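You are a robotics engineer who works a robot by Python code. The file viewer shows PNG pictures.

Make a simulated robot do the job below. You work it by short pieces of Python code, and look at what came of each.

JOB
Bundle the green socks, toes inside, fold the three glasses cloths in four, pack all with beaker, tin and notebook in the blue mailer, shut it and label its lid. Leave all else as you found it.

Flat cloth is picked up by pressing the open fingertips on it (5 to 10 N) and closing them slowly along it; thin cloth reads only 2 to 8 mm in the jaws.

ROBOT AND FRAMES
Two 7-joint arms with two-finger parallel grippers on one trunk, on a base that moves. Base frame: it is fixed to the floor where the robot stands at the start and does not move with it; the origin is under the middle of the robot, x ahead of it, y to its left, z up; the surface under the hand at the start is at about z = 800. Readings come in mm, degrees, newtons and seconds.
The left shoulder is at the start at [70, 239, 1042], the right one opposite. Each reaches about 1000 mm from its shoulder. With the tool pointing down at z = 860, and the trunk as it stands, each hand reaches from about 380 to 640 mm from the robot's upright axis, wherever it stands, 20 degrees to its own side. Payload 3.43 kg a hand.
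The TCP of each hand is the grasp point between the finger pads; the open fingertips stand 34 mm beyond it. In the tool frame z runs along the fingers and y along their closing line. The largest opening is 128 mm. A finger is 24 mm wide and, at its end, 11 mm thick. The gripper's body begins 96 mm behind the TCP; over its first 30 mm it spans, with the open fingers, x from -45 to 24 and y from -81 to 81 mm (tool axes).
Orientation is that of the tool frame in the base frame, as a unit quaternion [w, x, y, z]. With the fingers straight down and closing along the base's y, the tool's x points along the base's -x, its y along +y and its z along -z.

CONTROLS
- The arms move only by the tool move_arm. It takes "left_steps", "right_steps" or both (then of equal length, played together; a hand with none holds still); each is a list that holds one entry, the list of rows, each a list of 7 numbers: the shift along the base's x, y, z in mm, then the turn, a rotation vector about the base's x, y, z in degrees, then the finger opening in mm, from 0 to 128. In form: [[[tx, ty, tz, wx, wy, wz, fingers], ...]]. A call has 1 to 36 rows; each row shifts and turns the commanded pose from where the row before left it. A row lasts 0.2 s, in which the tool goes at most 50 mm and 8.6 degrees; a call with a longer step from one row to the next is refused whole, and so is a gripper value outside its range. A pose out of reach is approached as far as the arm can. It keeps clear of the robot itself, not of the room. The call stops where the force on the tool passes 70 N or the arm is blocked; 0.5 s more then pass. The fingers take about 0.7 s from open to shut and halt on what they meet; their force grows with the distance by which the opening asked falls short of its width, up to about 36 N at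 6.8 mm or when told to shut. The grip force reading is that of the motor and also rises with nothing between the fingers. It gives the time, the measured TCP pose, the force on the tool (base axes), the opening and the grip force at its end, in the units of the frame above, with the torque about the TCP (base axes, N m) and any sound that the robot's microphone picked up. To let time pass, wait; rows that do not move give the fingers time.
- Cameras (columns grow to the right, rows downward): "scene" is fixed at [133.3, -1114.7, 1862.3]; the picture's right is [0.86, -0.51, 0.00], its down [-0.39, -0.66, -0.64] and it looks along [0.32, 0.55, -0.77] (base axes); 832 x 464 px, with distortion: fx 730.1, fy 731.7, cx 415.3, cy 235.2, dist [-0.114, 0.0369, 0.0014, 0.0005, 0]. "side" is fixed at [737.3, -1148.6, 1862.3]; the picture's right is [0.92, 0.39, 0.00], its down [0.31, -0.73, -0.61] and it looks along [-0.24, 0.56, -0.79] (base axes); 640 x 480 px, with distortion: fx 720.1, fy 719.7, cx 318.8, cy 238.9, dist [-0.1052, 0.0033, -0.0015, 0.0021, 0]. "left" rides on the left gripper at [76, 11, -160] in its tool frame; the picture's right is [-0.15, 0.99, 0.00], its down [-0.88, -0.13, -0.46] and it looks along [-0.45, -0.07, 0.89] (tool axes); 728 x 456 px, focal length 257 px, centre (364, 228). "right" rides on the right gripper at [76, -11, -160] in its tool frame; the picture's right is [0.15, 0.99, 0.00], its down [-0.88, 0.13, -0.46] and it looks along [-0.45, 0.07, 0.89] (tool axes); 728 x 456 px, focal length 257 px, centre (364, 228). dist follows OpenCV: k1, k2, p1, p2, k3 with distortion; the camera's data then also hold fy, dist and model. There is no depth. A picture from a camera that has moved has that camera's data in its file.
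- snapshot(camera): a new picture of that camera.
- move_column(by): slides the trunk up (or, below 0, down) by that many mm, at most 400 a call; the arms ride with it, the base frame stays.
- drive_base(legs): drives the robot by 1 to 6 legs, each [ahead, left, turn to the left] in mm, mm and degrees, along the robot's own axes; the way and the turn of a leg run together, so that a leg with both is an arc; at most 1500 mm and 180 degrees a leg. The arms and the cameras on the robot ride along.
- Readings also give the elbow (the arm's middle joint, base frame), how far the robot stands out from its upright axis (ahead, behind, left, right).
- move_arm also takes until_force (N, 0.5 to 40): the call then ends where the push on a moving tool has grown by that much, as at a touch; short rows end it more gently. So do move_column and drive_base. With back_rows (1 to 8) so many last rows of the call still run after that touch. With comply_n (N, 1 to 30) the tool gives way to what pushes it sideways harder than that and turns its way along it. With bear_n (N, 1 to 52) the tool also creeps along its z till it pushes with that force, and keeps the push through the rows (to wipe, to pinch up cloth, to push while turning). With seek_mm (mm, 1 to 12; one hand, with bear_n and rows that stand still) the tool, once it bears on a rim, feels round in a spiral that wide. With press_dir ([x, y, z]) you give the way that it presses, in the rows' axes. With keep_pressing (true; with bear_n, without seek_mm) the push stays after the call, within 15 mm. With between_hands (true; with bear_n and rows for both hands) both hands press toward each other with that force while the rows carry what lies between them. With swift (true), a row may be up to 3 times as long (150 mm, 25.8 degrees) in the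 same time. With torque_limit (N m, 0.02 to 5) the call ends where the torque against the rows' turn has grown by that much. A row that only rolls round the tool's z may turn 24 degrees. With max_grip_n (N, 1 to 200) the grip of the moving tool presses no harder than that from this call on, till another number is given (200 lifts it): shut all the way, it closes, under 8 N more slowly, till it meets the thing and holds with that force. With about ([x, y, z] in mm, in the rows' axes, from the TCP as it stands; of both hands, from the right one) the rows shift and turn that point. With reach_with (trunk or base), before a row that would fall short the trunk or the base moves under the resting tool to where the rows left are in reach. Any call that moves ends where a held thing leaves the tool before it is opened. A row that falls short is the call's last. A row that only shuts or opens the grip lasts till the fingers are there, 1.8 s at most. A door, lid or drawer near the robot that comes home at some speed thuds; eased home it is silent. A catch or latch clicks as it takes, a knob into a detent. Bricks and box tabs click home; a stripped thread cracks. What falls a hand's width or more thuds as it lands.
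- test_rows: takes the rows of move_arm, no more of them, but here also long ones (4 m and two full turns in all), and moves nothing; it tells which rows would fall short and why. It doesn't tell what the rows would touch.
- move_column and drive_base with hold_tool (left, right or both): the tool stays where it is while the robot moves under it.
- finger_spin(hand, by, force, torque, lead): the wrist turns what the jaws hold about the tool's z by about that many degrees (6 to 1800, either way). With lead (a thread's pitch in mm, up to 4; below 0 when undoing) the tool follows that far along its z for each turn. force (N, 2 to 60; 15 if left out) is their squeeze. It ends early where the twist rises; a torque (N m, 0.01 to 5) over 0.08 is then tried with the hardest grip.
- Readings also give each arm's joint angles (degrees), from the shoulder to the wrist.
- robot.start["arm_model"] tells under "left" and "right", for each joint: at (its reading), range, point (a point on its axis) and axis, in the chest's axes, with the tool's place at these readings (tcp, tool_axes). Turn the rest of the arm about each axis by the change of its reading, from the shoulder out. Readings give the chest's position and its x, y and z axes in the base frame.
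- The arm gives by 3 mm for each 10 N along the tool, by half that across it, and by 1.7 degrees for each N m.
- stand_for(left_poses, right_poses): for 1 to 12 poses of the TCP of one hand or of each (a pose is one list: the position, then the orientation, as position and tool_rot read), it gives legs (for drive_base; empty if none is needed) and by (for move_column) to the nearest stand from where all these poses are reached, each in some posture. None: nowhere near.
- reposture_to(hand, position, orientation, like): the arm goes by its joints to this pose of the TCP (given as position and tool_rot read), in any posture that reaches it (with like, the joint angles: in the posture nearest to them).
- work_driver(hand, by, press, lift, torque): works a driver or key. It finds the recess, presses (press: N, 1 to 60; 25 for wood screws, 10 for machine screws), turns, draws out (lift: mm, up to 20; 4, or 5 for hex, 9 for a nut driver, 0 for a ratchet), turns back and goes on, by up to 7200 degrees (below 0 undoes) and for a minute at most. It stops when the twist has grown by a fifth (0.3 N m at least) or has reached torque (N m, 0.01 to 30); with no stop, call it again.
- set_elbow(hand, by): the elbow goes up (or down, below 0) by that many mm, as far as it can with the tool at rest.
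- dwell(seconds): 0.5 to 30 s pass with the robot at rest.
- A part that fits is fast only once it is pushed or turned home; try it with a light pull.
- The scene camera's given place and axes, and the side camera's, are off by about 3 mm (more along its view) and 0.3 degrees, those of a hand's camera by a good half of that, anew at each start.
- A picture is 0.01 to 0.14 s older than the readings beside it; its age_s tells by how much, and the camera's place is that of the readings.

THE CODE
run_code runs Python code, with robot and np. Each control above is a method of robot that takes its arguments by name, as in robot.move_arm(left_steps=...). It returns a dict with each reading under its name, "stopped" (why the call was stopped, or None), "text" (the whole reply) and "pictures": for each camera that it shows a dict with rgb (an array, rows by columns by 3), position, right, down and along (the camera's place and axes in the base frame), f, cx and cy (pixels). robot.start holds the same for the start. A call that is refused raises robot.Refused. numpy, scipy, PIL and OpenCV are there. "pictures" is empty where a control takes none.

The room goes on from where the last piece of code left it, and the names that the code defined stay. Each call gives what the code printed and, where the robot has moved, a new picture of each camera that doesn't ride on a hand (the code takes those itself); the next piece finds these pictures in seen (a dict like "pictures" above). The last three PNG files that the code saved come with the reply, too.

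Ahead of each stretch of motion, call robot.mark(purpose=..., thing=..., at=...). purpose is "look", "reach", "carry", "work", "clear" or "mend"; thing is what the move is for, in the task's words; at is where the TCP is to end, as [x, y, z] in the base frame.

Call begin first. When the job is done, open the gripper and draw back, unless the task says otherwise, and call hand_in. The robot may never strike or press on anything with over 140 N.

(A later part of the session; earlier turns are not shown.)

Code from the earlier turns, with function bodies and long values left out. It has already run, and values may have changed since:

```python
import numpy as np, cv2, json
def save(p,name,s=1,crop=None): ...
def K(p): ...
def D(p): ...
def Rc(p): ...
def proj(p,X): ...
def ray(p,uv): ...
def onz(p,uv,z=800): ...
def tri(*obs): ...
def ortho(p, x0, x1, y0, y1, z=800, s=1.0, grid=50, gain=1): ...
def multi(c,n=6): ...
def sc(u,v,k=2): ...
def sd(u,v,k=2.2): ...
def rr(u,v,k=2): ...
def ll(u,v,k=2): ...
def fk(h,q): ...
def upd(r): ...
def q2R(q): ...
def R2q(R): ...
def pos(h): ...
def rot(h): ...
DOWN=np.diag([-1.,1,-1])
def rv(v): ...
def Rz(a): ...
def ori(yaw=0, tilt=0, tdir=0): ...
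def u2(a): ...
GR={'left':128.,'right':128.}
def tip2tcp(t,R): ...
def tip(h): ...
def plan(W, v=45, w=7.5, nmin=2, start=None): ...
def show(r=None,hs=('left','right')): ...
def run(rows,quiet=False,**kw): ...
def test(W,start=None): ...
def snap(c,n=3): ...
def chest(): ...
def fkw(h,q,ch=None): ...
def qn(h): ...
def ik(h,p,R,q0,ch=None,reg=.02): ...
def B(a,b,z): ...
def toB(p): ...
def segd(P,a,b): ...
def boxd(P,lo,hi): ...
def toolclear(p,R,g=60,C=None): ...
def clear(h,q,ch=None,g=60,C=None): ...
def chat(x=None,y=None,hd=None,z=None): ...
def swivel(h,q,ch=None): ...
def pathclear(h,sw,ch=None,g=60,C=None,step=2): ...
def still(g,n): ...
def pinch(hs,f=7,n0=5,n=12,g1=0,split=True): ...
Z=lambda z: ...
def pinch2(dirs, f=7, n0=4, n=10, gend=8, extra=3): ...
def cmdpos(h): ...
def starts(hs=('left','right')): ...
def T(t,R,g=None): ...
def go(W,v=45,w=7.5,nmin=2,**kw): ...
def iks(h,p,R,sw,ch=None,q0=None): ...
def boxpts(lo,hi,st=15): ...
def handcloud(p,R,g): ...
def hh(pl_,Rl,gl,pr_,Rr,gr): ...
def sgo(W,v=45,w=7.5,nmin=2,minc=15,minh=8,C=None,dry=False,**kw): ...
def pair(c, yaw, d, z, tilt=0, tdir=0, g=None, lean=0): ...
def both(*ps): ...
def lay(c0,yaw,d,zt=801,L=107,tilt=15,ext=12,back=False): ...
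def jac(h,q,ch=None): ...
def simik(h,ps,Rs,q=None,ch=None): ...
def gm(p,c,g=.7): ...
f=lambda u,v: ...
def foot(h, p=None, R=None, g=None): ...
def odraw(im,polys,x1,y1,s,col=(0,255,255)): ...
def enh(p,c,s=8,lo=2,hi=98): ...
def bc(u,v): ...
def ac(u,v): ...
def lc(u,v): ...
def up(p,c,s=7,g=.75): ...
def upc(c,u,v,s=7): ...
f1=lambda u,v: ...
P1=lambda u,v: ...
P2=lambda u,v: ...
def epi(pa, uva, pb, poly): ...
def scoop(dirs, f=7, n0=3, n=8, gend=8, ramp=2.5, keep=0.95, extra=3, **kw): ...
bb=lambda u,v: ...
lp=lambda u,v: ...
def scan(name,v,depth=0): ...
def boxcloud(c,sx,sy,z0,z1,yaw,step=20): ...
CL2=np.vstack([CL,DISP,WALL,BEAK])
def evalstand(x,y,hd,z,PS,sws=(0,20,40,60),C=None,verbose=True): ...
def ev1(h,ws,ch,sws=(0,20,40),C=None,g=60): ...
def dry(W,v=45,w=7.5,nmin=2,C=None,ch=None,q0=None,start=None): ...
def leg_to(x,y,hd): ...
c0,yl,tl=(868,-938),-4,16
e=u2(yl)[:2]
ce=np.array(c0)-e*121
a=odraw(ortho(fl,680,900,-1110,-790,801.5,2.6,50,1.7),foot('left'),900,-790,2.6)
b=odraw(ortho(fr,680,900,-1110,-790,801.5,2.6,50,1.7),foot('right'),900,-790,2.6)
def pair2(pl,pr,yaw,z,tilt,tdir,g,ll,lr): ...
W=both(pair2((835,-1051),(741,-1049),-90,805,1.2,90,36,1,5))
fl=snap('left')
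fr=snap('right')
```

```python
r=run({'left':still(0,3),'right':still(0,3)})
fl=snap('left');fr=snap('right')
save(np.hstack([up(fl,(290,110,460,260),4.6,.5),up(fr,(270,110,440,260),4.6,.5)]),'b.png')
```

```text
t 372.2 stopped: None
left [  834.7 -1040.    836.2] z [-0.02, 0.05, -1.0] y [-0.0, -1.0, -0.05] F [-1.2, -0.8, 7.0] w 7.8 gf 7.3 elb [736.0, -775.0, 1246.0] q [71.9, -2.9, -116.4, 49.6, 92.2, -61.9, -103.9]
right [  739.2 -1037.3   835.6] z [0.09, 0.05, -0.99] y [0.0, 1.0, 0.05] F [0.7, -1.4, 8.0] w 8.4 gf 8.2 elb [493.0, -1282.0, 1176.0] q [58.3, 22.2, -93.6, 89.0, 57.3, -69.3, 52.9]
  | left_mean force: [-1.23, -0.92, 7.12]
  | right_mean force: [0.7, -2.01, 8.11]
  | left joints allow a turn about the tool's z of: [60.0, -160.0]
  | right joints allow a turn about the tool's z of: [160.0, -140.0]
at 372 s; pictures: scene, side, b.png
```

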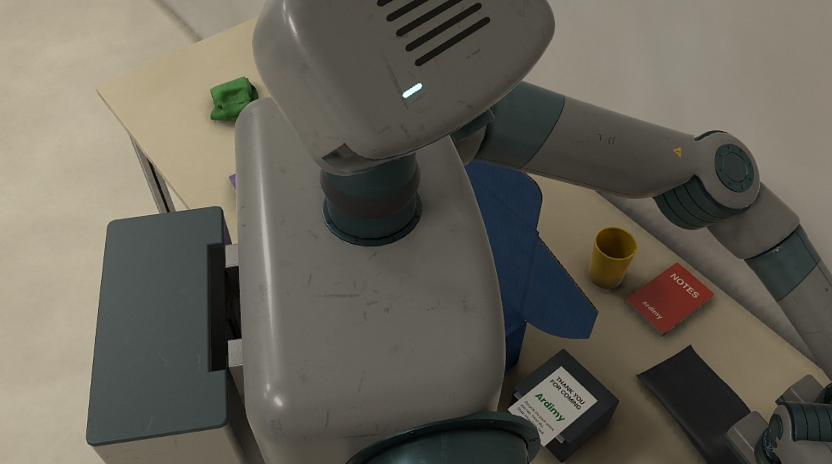

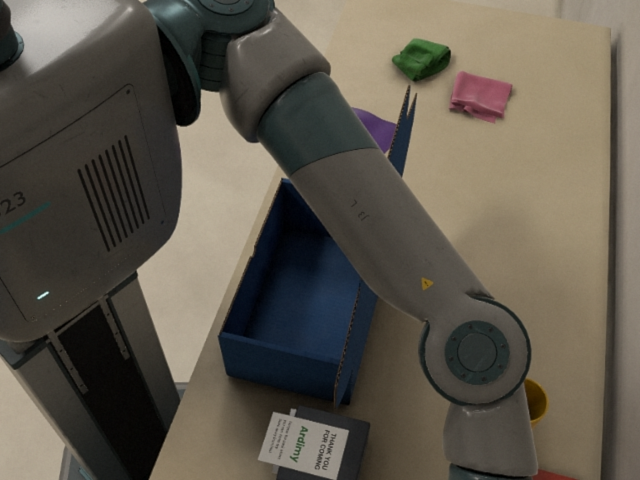

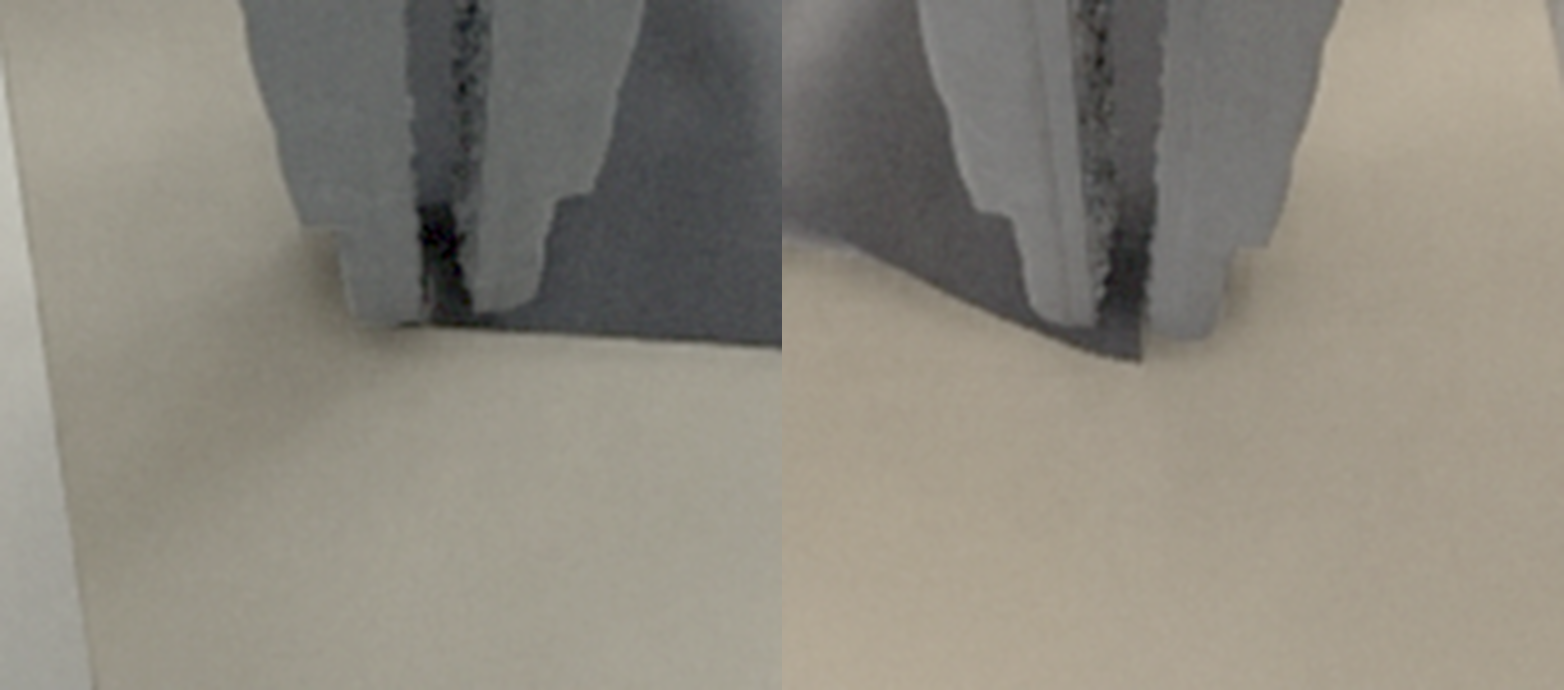

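```python
print(r['text']);print(GR)
save(np.hstack([up(fl,(330,150,410,230),9,.45),up(fr,(320,150,400,230),9,.45)]),'b.png')
```

```text
clock: 372.2
left_position: [834.7, -1040.0, 836.2]
left_tool_rot: [-0.024, 1.0, -0.001, -0.01]
left_wrist_force: [-1.2, -0.8, 7.0]
left_mean force: [-1.23, -0.92, 7.12]
left_wrist_torque: [-0.12, -0.17, -0.02]
left_gripper_width: 7.8
left_grasp_force: 7.3
left_joint angles: [71.9, -2.9, -116.4, 49.6, 92.2, -61.9, -103.9]
left_elbow: [736.0, -775.0, 1246.0]
right_position: [739.2, -1037.3, 835.6]
right_tool_rot: [0.046, 0.002, 0.999, 0.026]
right_wrist_force: [0.7, -1.4, 8.0]
right_mean force: [0.7, -2.01, 8.11]
right_wrist_torque: [0.0, 0.1, -0.01]
right_gripper_width: 8.4
right_grasp_force: 8.2
right_joint angles: [58.3, 22.2, -93.6, 89.0, 57.3, -69.3, 52.9]
right_elbow: [493.0, -1282.0, 1176.0]
left joints allow a turn about the tool's z of: [60.0, -160.0]
right joints allow a turn about the tool's z of: [160.0, -140.0]
trunk travel left (down, up): [-872.0, 68.0]
robot x, y, heading: [226.2, -790.8, -20.1]
stands out: [760.0, 300.0, 300.0, 440.0]
chest position: [233.2, -793.0, 1391.7]
chest axes: [[0.9391, -0.3437, -0.0034], [0.3437, 0.9391, 0.0009], [0.0029, -0.002, 1.0]]
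{'left': 0.0, 'right': 0.0}
at 372 s; pictures: b.png
```

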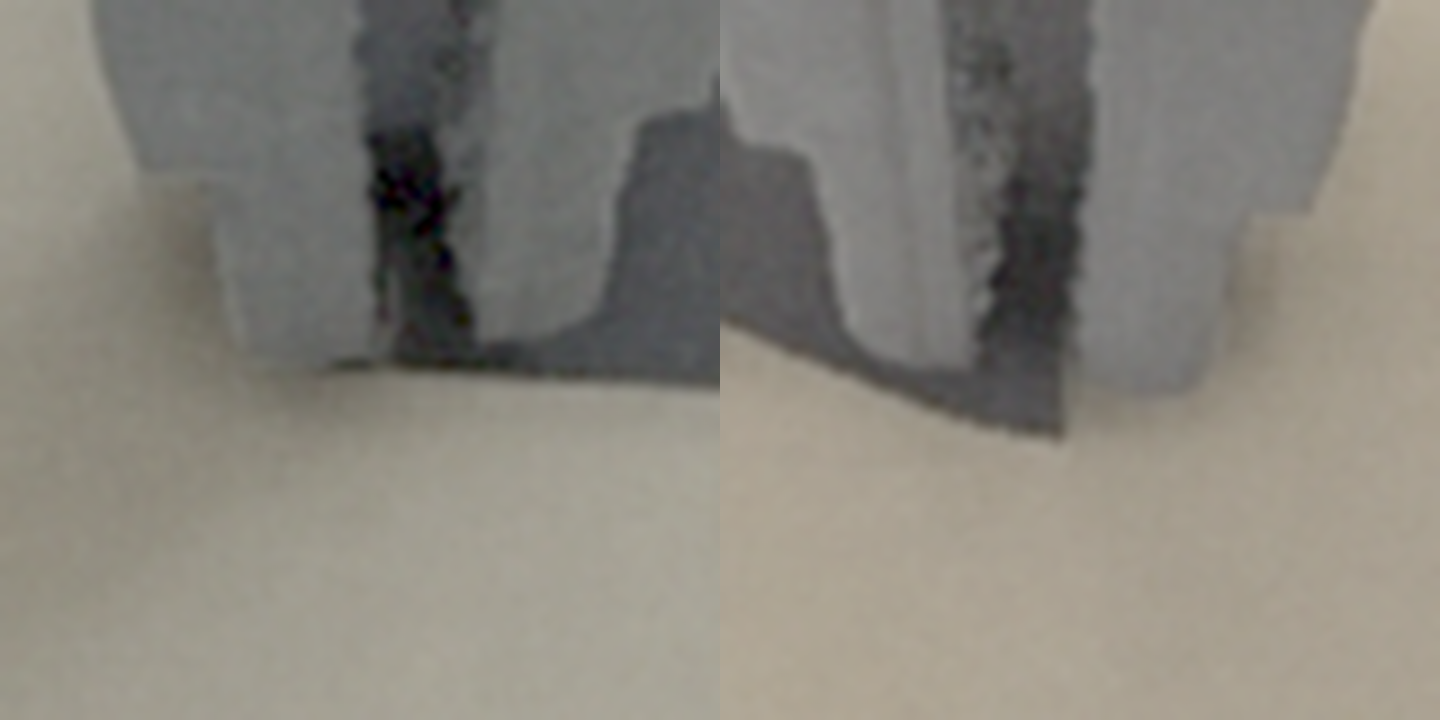

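```python
r=run({'left':still(0,4),'right':still(0,4)},bear_n=4)
fl=snap('left');fr=snap('right')
save(np.hstack([up(fl,(330,150,410,230),9,.45),up(fr,(320,150,400,230),9,.45)]),'b.png')
```

```text
t 373.4 stopped: None
left [  834.6 -1038.9   836.4] z [-0.02, 0.05, -1.0] y [-0.0, -1.0, -0.05] F [-2.1, 0.6, 2.4] w 1.7 gf 31.3 elb [736.0, -774.0, 1246.0] q [72.0, -2.8, -116.3, 49.8, 92.3, -62.2, -104.0]
right [  738.7 -1036.7   835.8] z [0.09, 0.05, -0.99] y [0.0, 1.0, 0.05] F [0.9, -1.2, 3.9] w 7.8 gf 5.0 elb [493.0, -1282.0, 1176.0] q [58.3, 22.2, -93.6, 89.3, 57.3, -69.4, 53.1]
  | left_mean force: [-1.75, 0.13, 5.08]
  | right_mean force: [0.78, -1.51, 4.98]
  | left joints allow a turn about the tool's z of: [60.0, -160.0]
  | right joints allow a turn about the tool's z of: [160.0, -140.0]
at 373 s; pictures: scene, side, b.png
```

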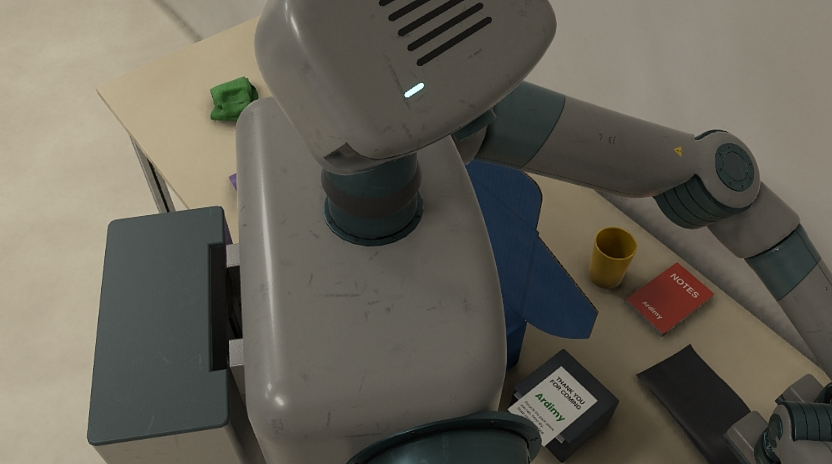

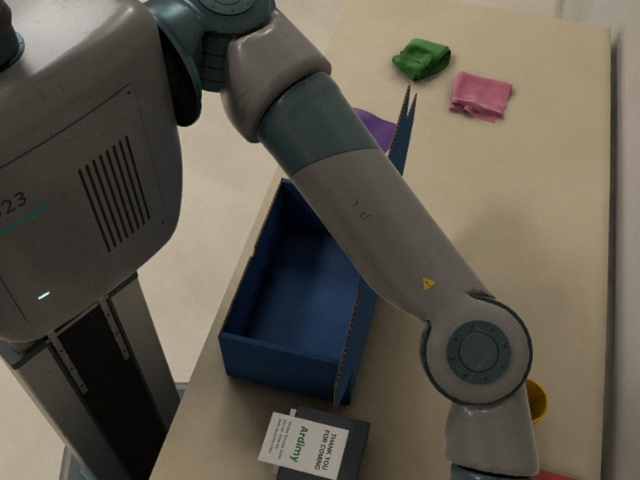

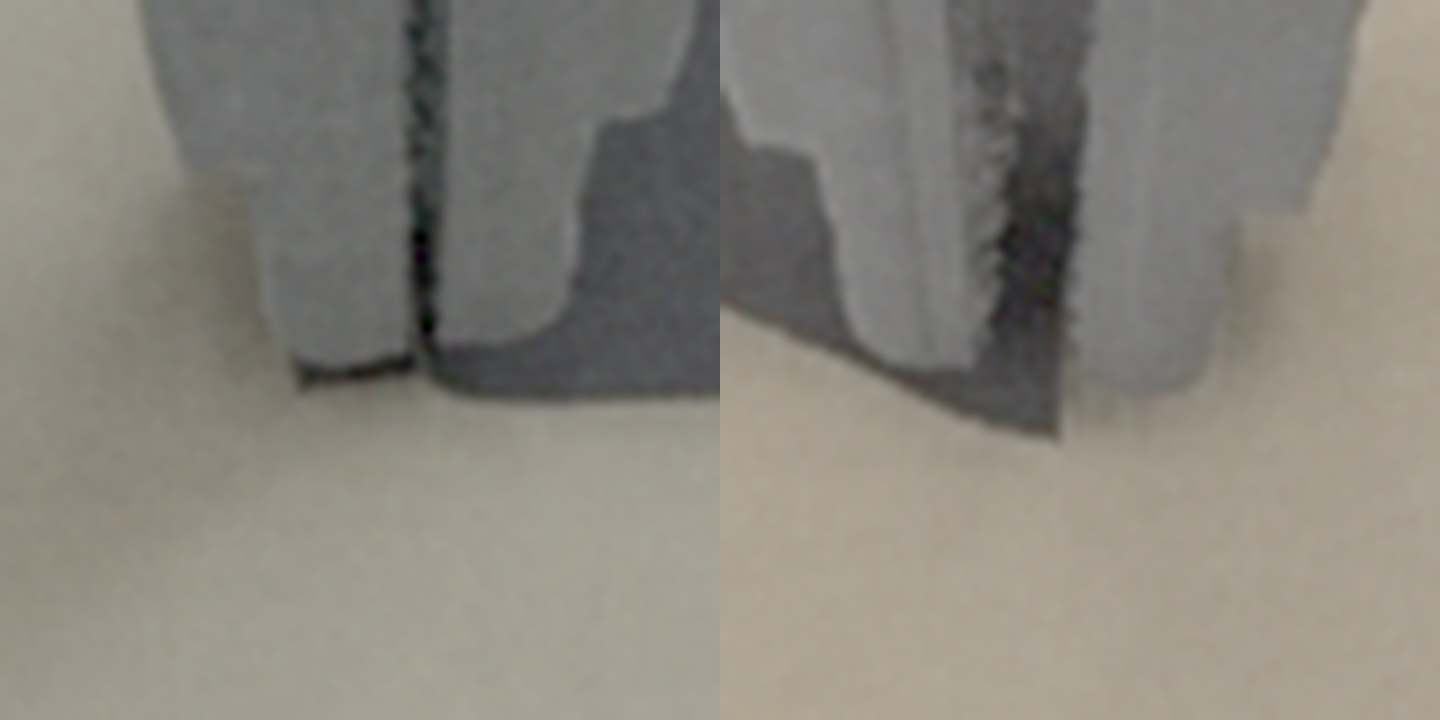

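```python
r=run({'right':still(0,4)},bear_n=1.5)
fr=snap('right')
save(up(fr,(320,150,400,230),9,.45),'b.png')
```

```text
t 375.0 stopped: None
right [  739.2 -1036.3   838.6] z [0.09, 0.05, -0.99] y [0.0, 1.0, 0.05] F [0.1, 0.4, 9.0] w 2.5 gf 29.2 elb [494.0, -1282.0, 1177.0] q [58.5, 22.1, -93.5, 89.3, 57.6, -69.7, 53.0]
  | left_mean force: [-1.69, 0.55, 2.56]
  | right_mean force: [0.56, -0.23, 5.81]
  | right joints allow a turn about the tool's z of: [160.0, -140.0]
at 375 s; pictures: scene, side, b.png
```

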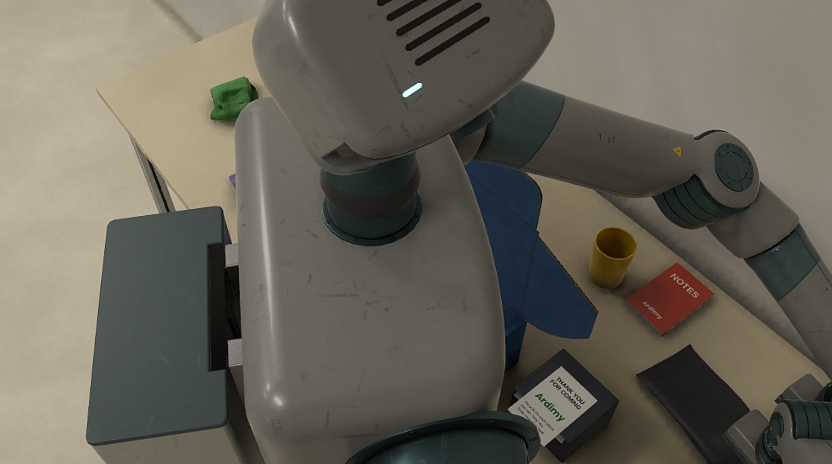

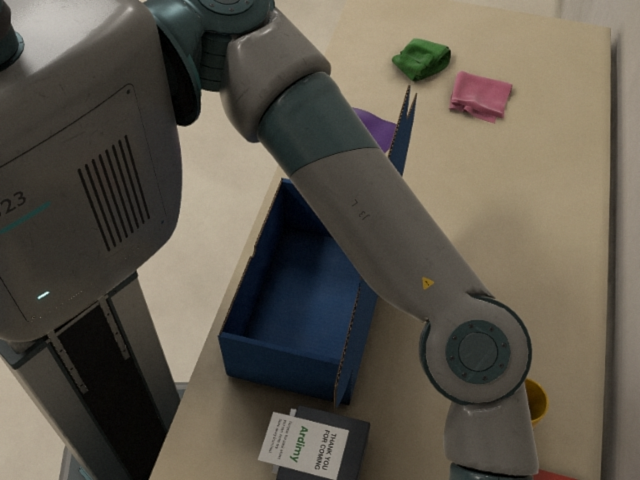

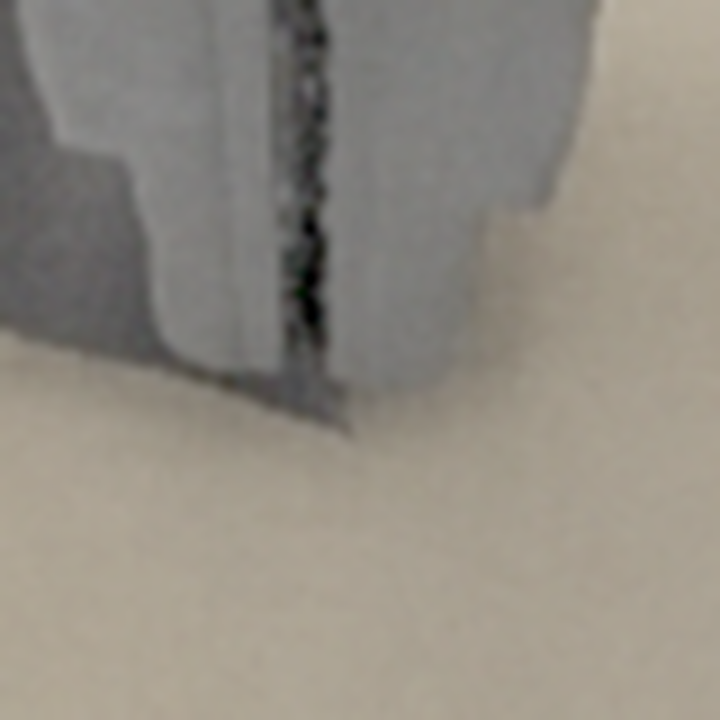

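```python
print(tip('left'),tip('right'))
W=both(pair2((834.5,-1031),(742,-1029),-90,838,2,90,0,1,5))
robot.mark(purpose='work',thing='black glasses cloth',at=[788,-1030,872])
sgo(W,v=15,C=CL2,minh=5)
fl=snap('left');fr=snap('right')
save(np.hstack([up(fl,(290,110,460,260),4.6,.5),up(fr,(270,110,440,260),4.6,.5)]),'b.png')
```

```text
[  833.8 -1037.    802.3] [  742.3 -1034.5   804.8]
left sw 17 min ('upper', 47) row 0 of 4 maxerr 0.0 qend [  75.4    0.3 -115.2   57.    91.5  -63.2 -100.4]
right sw -7 min ('body', 143) row 0 of 4 maxerr 0.0 qend [ 61.   22.2 -93.1  92.5  59.1 -73.2  54.8]
hands (('body', 11), 0)
t 376.5 stopped: None
left [  835.3 -1032.1   871.4] z [-0.02, 0.04, -1.0] y [-0.0, -1.0, -0.04] F [-1.5, 0.8, 0.1] w 1.7 gf 30.4 elb [756.0, -753.1, 1274.0] q [75.8, 0.9, -115.4, 58.7, 91.1, -63.1, -99.4]
right [  738.3 -1031.    870.8] z [0.09, 0.03, -1.0] y [0.0, 1.0, 0.03] F [1.6, -0.1, -1.1] w 1.7 gf 26.4 elb [500.0, -1286.0, 1191.0] q [60.7, 22.4, -92.7, 93.6, 58.2, -74.1, 55.5]
  | left joints allow a turn about the tool's z of: [70.0, -160.0]
  | right joints allow a turn about the tool's z of: [160.0, -140.0]
at 377 s; pictures: scene, side, b.png
```

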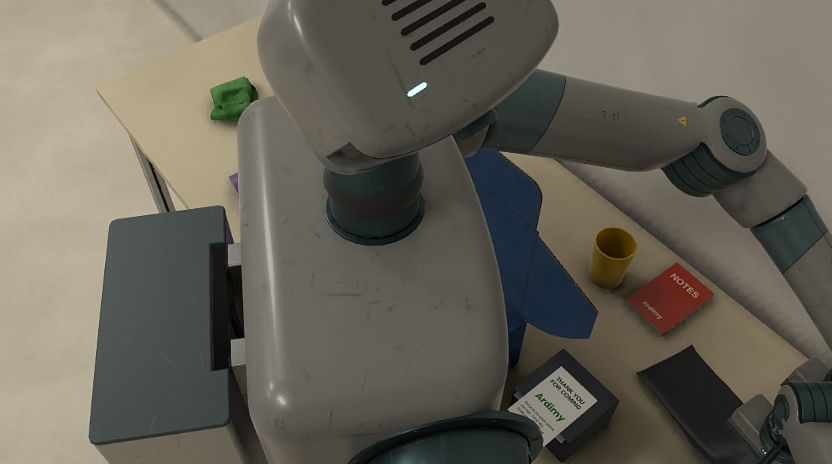

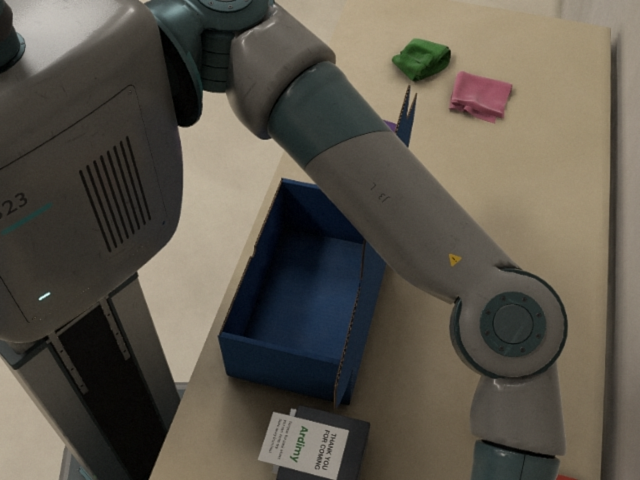

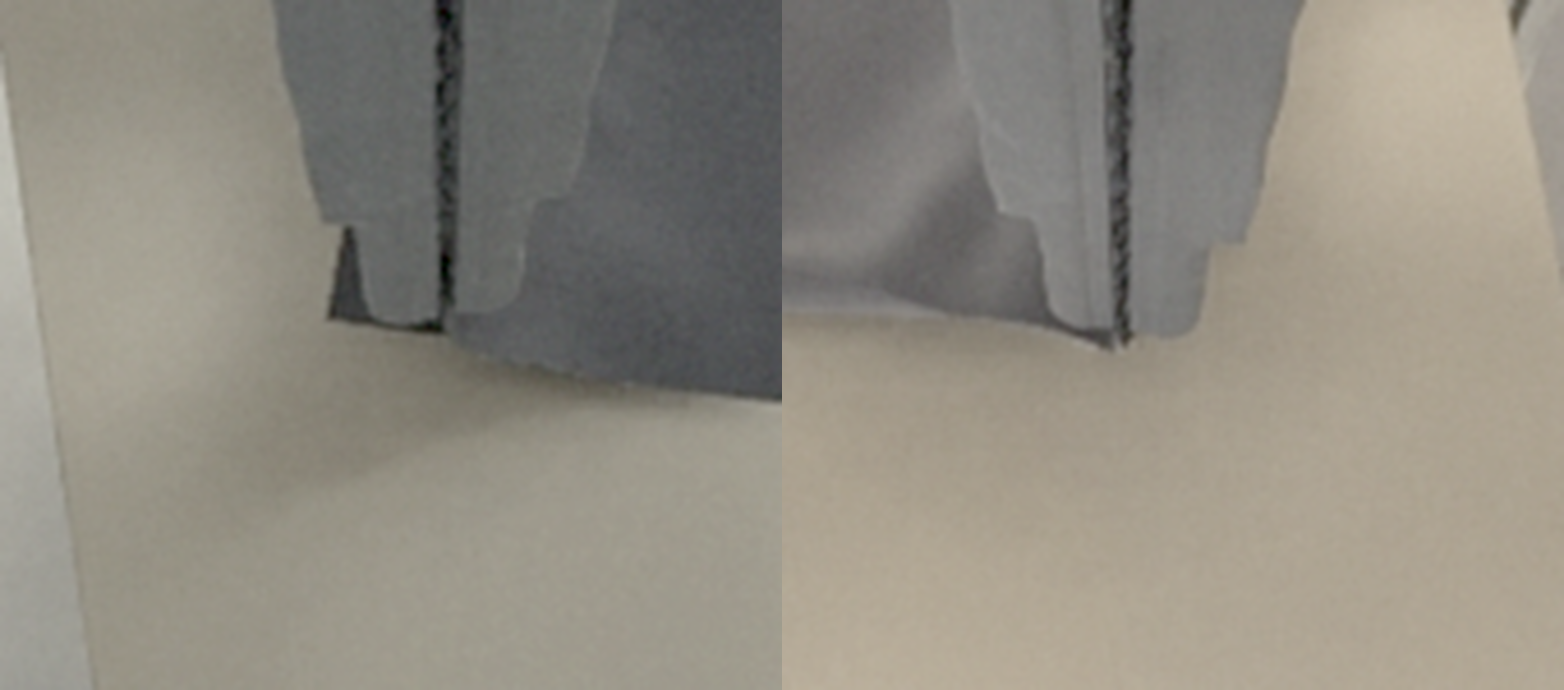

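```python
for z in (801,810,820,830): print(z,onz(fl,(387.5,190.4),z))
a=odraw(ortho(fl,680,900,-1110,-790,801.5,2.6,50,1.9),foot('left'),900,-790,2.6);b=odraw(ortho(fr,680,900,-1110,-790,801.5,2.6,50,1.9),foot('right'),900,-790,2.6)
save(np.hstack([a,b]),'a.png');save(np.hstack([up(fl,(230,100,500,330),3,.5),up(fr,(230,100,500,330),3,.5)]),'b.png')
```

```text
801 [  830.8 -1051.5   801. ]
810 [  834.1 -1051.4   810. ]
820 [  837.8 -1051.4   820. ]
830 [  841.5 -1051.3   830. ]
at 377 s; pictures: a.png, b.png
```

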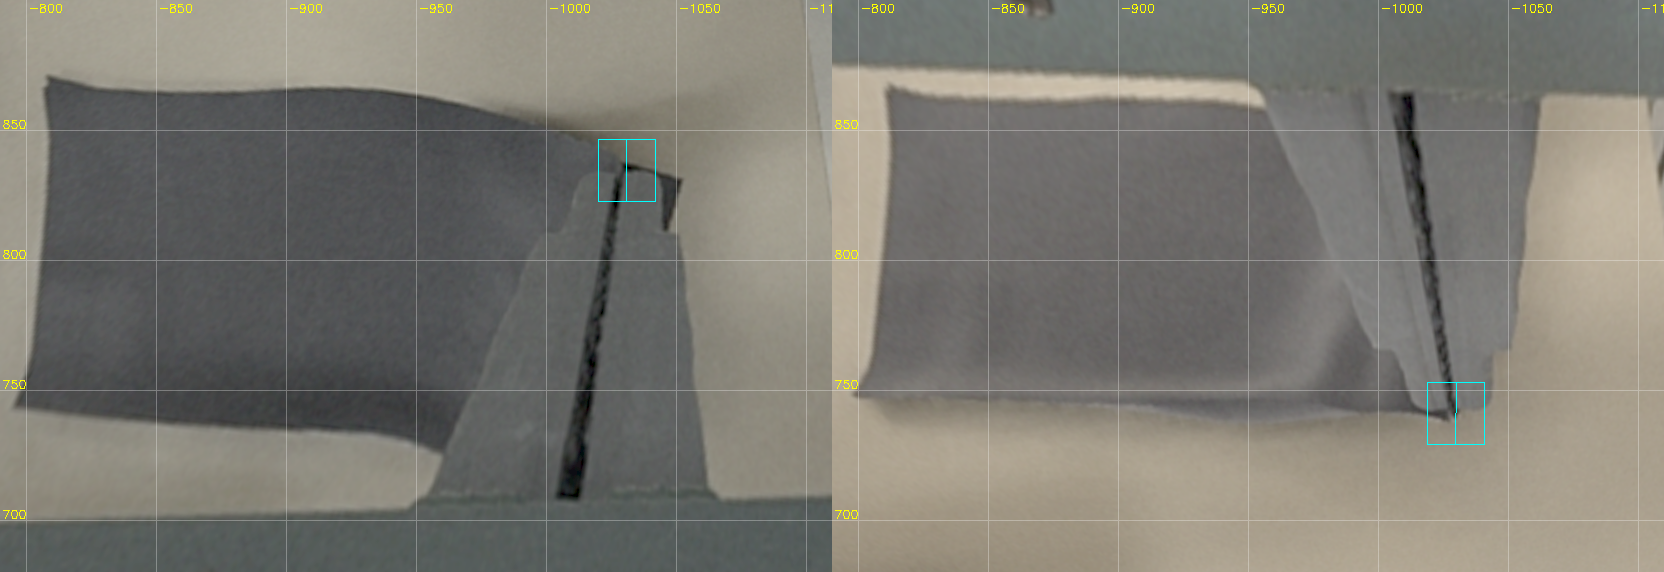

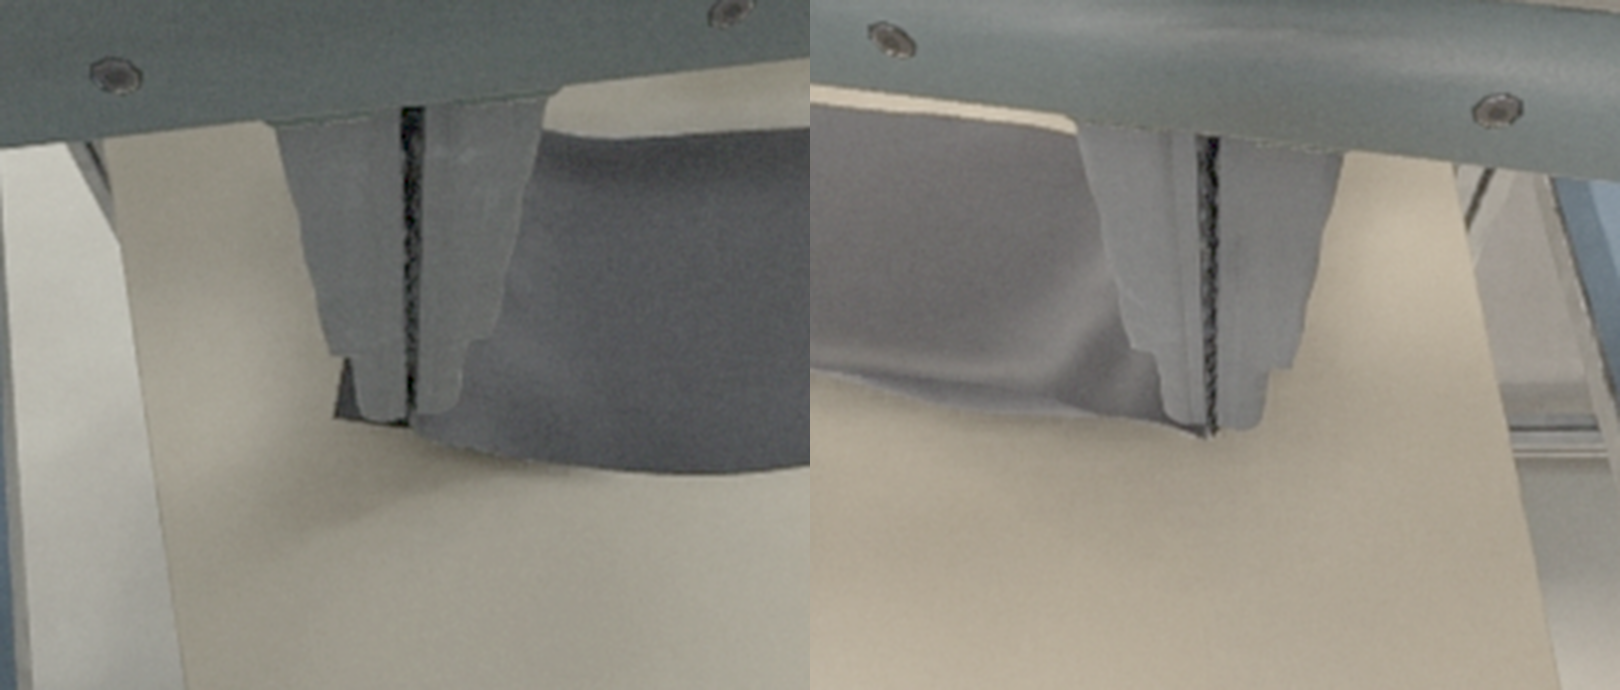

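```python
W=both(pair2((837,-1010),(744,-1008),-90,870,1,90,0,1,5),pair2((841,-965),(748,-963),-90,896,0,90,0,1,5))
robot.mark(purpose='work',thing='black glasses cloth',at=[795,-964,930])
sgo(W,v=25,C=CL2,minh=5)
fl=snap('left');fr=snap('right');ps=snap('scene')
save(np.hstack([up(fl,(250,100,500,300),3.2,.5),up(fr,(230,100,480,300),3.2,.5)]),'b.png');save(gm(ps,(600,280,832,464),.55),'a.png',4)
```

```text
left sw 17 min ('upper', 64) row 0 of 5 maxerr 0.0 qend [  81.8   13.4 -113.6   77.7   88.1  -63.6  -93.7]
right sw -8 min ('fing', 136) row 5 of 5 maxerr 0.0 qend [ 66.5  15.1 -94.3  96.5  61.5 -80.4  64.3]
hands (('body', 11), 2)
t 378.2 stopped: None
left [ 841.5 -964.1  930.1] z [-0.01, 0.0, -1.0] y [0.01, -1.0, -0.0] F [-1.3, 0.7, -0.4] w 1.7 gf 30.7 elb [795.0, -668.0, 1330.0] q [83.6, 13.3, -116.2, 79.1, 89.3, -61.7, -92.2]
right [ 745.5 -962.8  929.7] z [0.08, -0.01, -1.0] y [-0.0, 1.0, -0.01] F [1.2, -0.3, -0.5] w 1.7 gf 26.1 elb [545.0, -1245.0, 1212.0] q [65.1, 15.0, -92.1, 96.9, 60.2, -82.9, 63.7]
  | left joints allow a turn about the tool's z of: [70.0, -160.0]
  | right joints allow a turn about the tool's z of: [150.0, -140.0]
at 378 s; pictures: scene, side, b.png, a.png
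```

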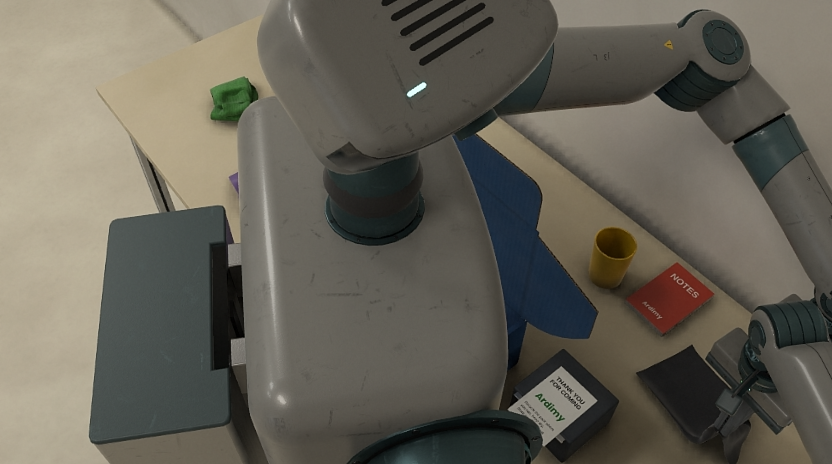

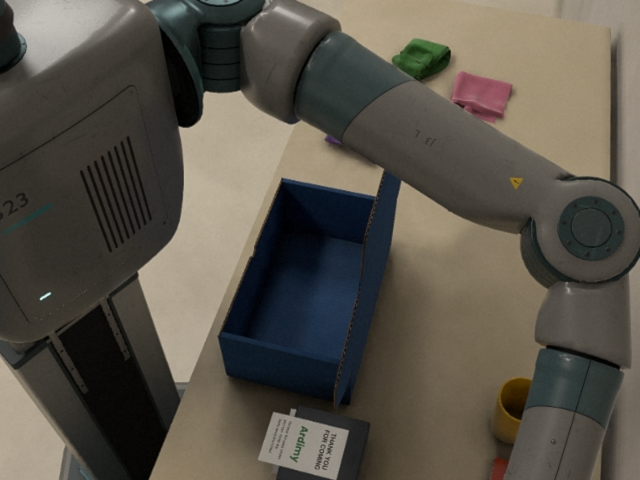

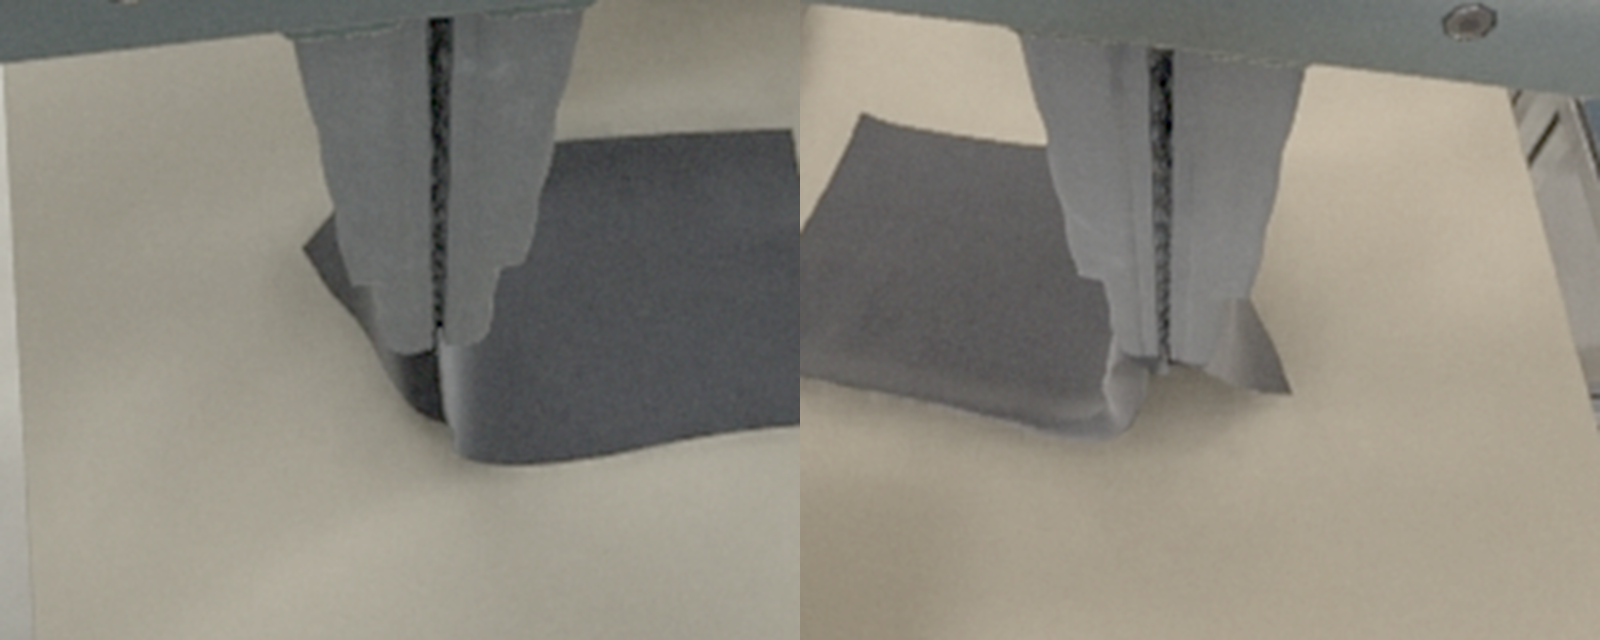

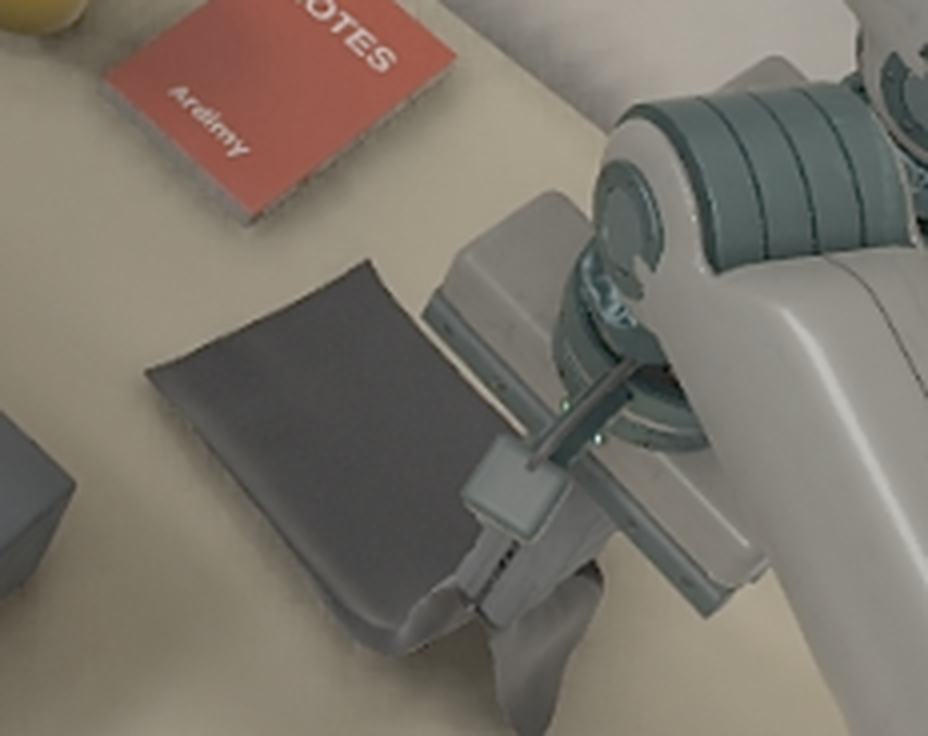

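```python
X,e_=tri((fl,(404.8,222.3)),(fr,(326.4,176.4)));print(X,e_,proj(ps,X))
print(tip('left'),tip('right'))
fl=snap('left',6);fr=snap('right',6);ps=snap('scene',6)
save(np.hstack([up(fl,(320,140,430,250),7,.42),up(fr,(310,140,420,250),7,.42)]),'b.png');save(gm(ps,(680,390,770,464),.45),'a.png',11)
```

```text
[  769.3 -1006.7   798. ] [0.2, 0.2] [[737.4 472.5]]
[ 841.  -964.   896.1] [ 748.4 -963.   895.8]
at 378 s; pictures: b.png, a.png
```

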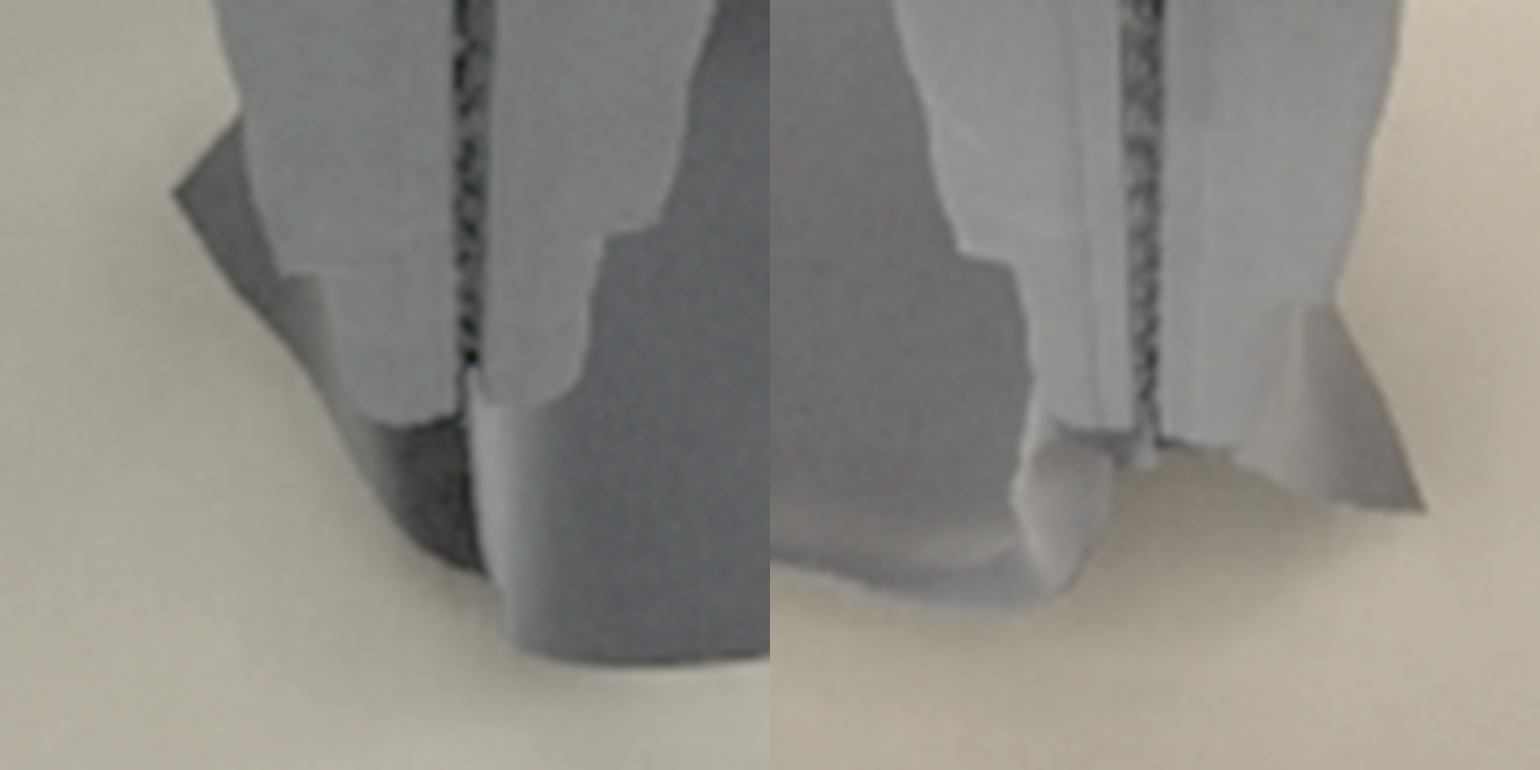

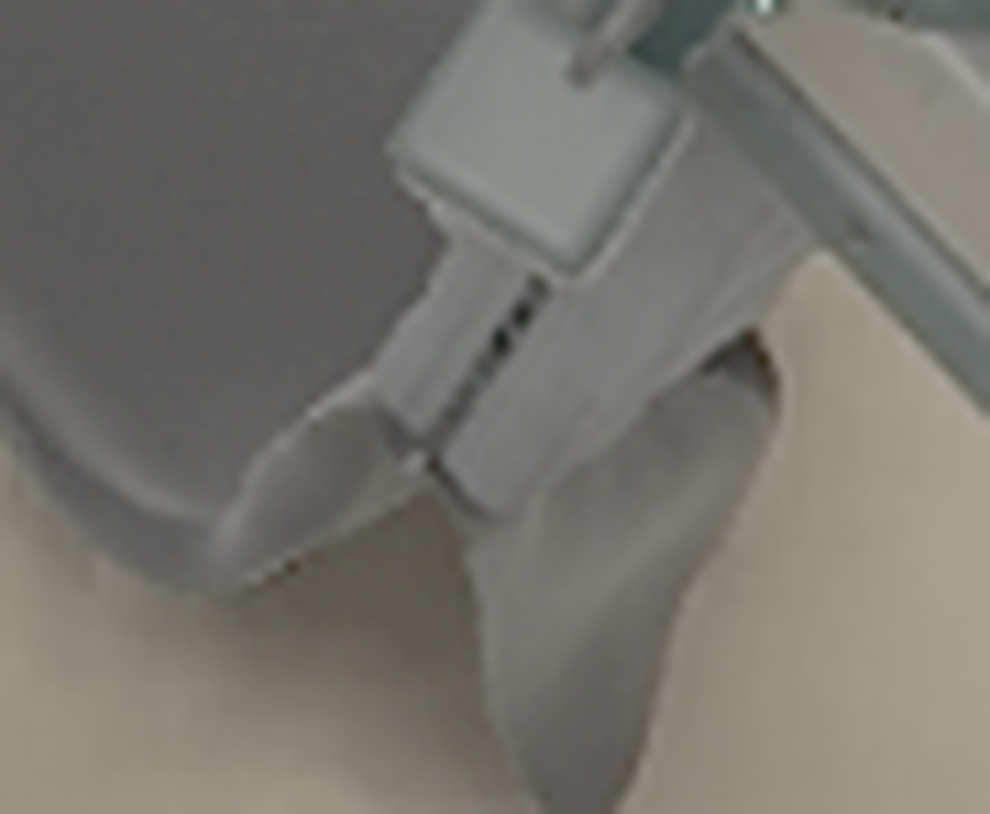

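```python
W=both(pair2((836,-976),(742,-972),-90,868,0,90,0,1,5),pair2((832,-1002),(738,-998),-90,840,0,90,0,1,5))
robot.mark(purpose='mend',thing='black glasses cloth',at=[785,-1000,874])
sgo(W,v=20,C=CL2,minh=5)
fl=snap('left');fr=snap('right');ps=snap('scene')
save(np.hstack([up(fl,(280,110,480,270),4,.45),up(fr,(250,110,450,270),4,.45)]),'b.png');save(gm(ps,(600,280,832,464),.55),'a.png',4)
```

```text
left sw 20 min ('upper', 75) row 5 of 5 maxerr 0.0 qend [  77.8    5.7 -117.8   66.8   90.6  -58.9  -96.2]
right sw -10 min ('body', 132) row 5 of 5 maxerr 0.0 qend [ 59.9  18.7 -92.5  93.7  56.1 -77.7  58.9]
hands (('body', 10), 0)
t 379.7 stopped: None
left [  832.7 -1002.1   873.9] z [-0.02, -0.01, -1.0] y [-0.0, -1.0, 0.01] F [-2.0, 0.0, -0.2] w 1.7 gf 31.1 elb [775.0, -713.0, 1284.0] q [77.6, 6.6, -116.6, 68.0, 89.4, -59.3, -95.9]
right [ 735.1 -998.3  873.2] z [0.09, 0.0, -1.0] y [-0.01, 1.0, 0.0] F [2.0, 0.2, -0.2] w 1.7 gf 26.4 elb [516.0, -1264.0, 1186.0] q [60.8, 18.8, -93.7, 94.5, 56.2, -77.0, 59.8]
  | left joints allow a turn about the tool's z of: [70.0, -160.0]
  | right joints allow a turn about the tool's z of: [160.0, -140.0]
at 380 s; pictures: scene, side, b.png, a.png
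```

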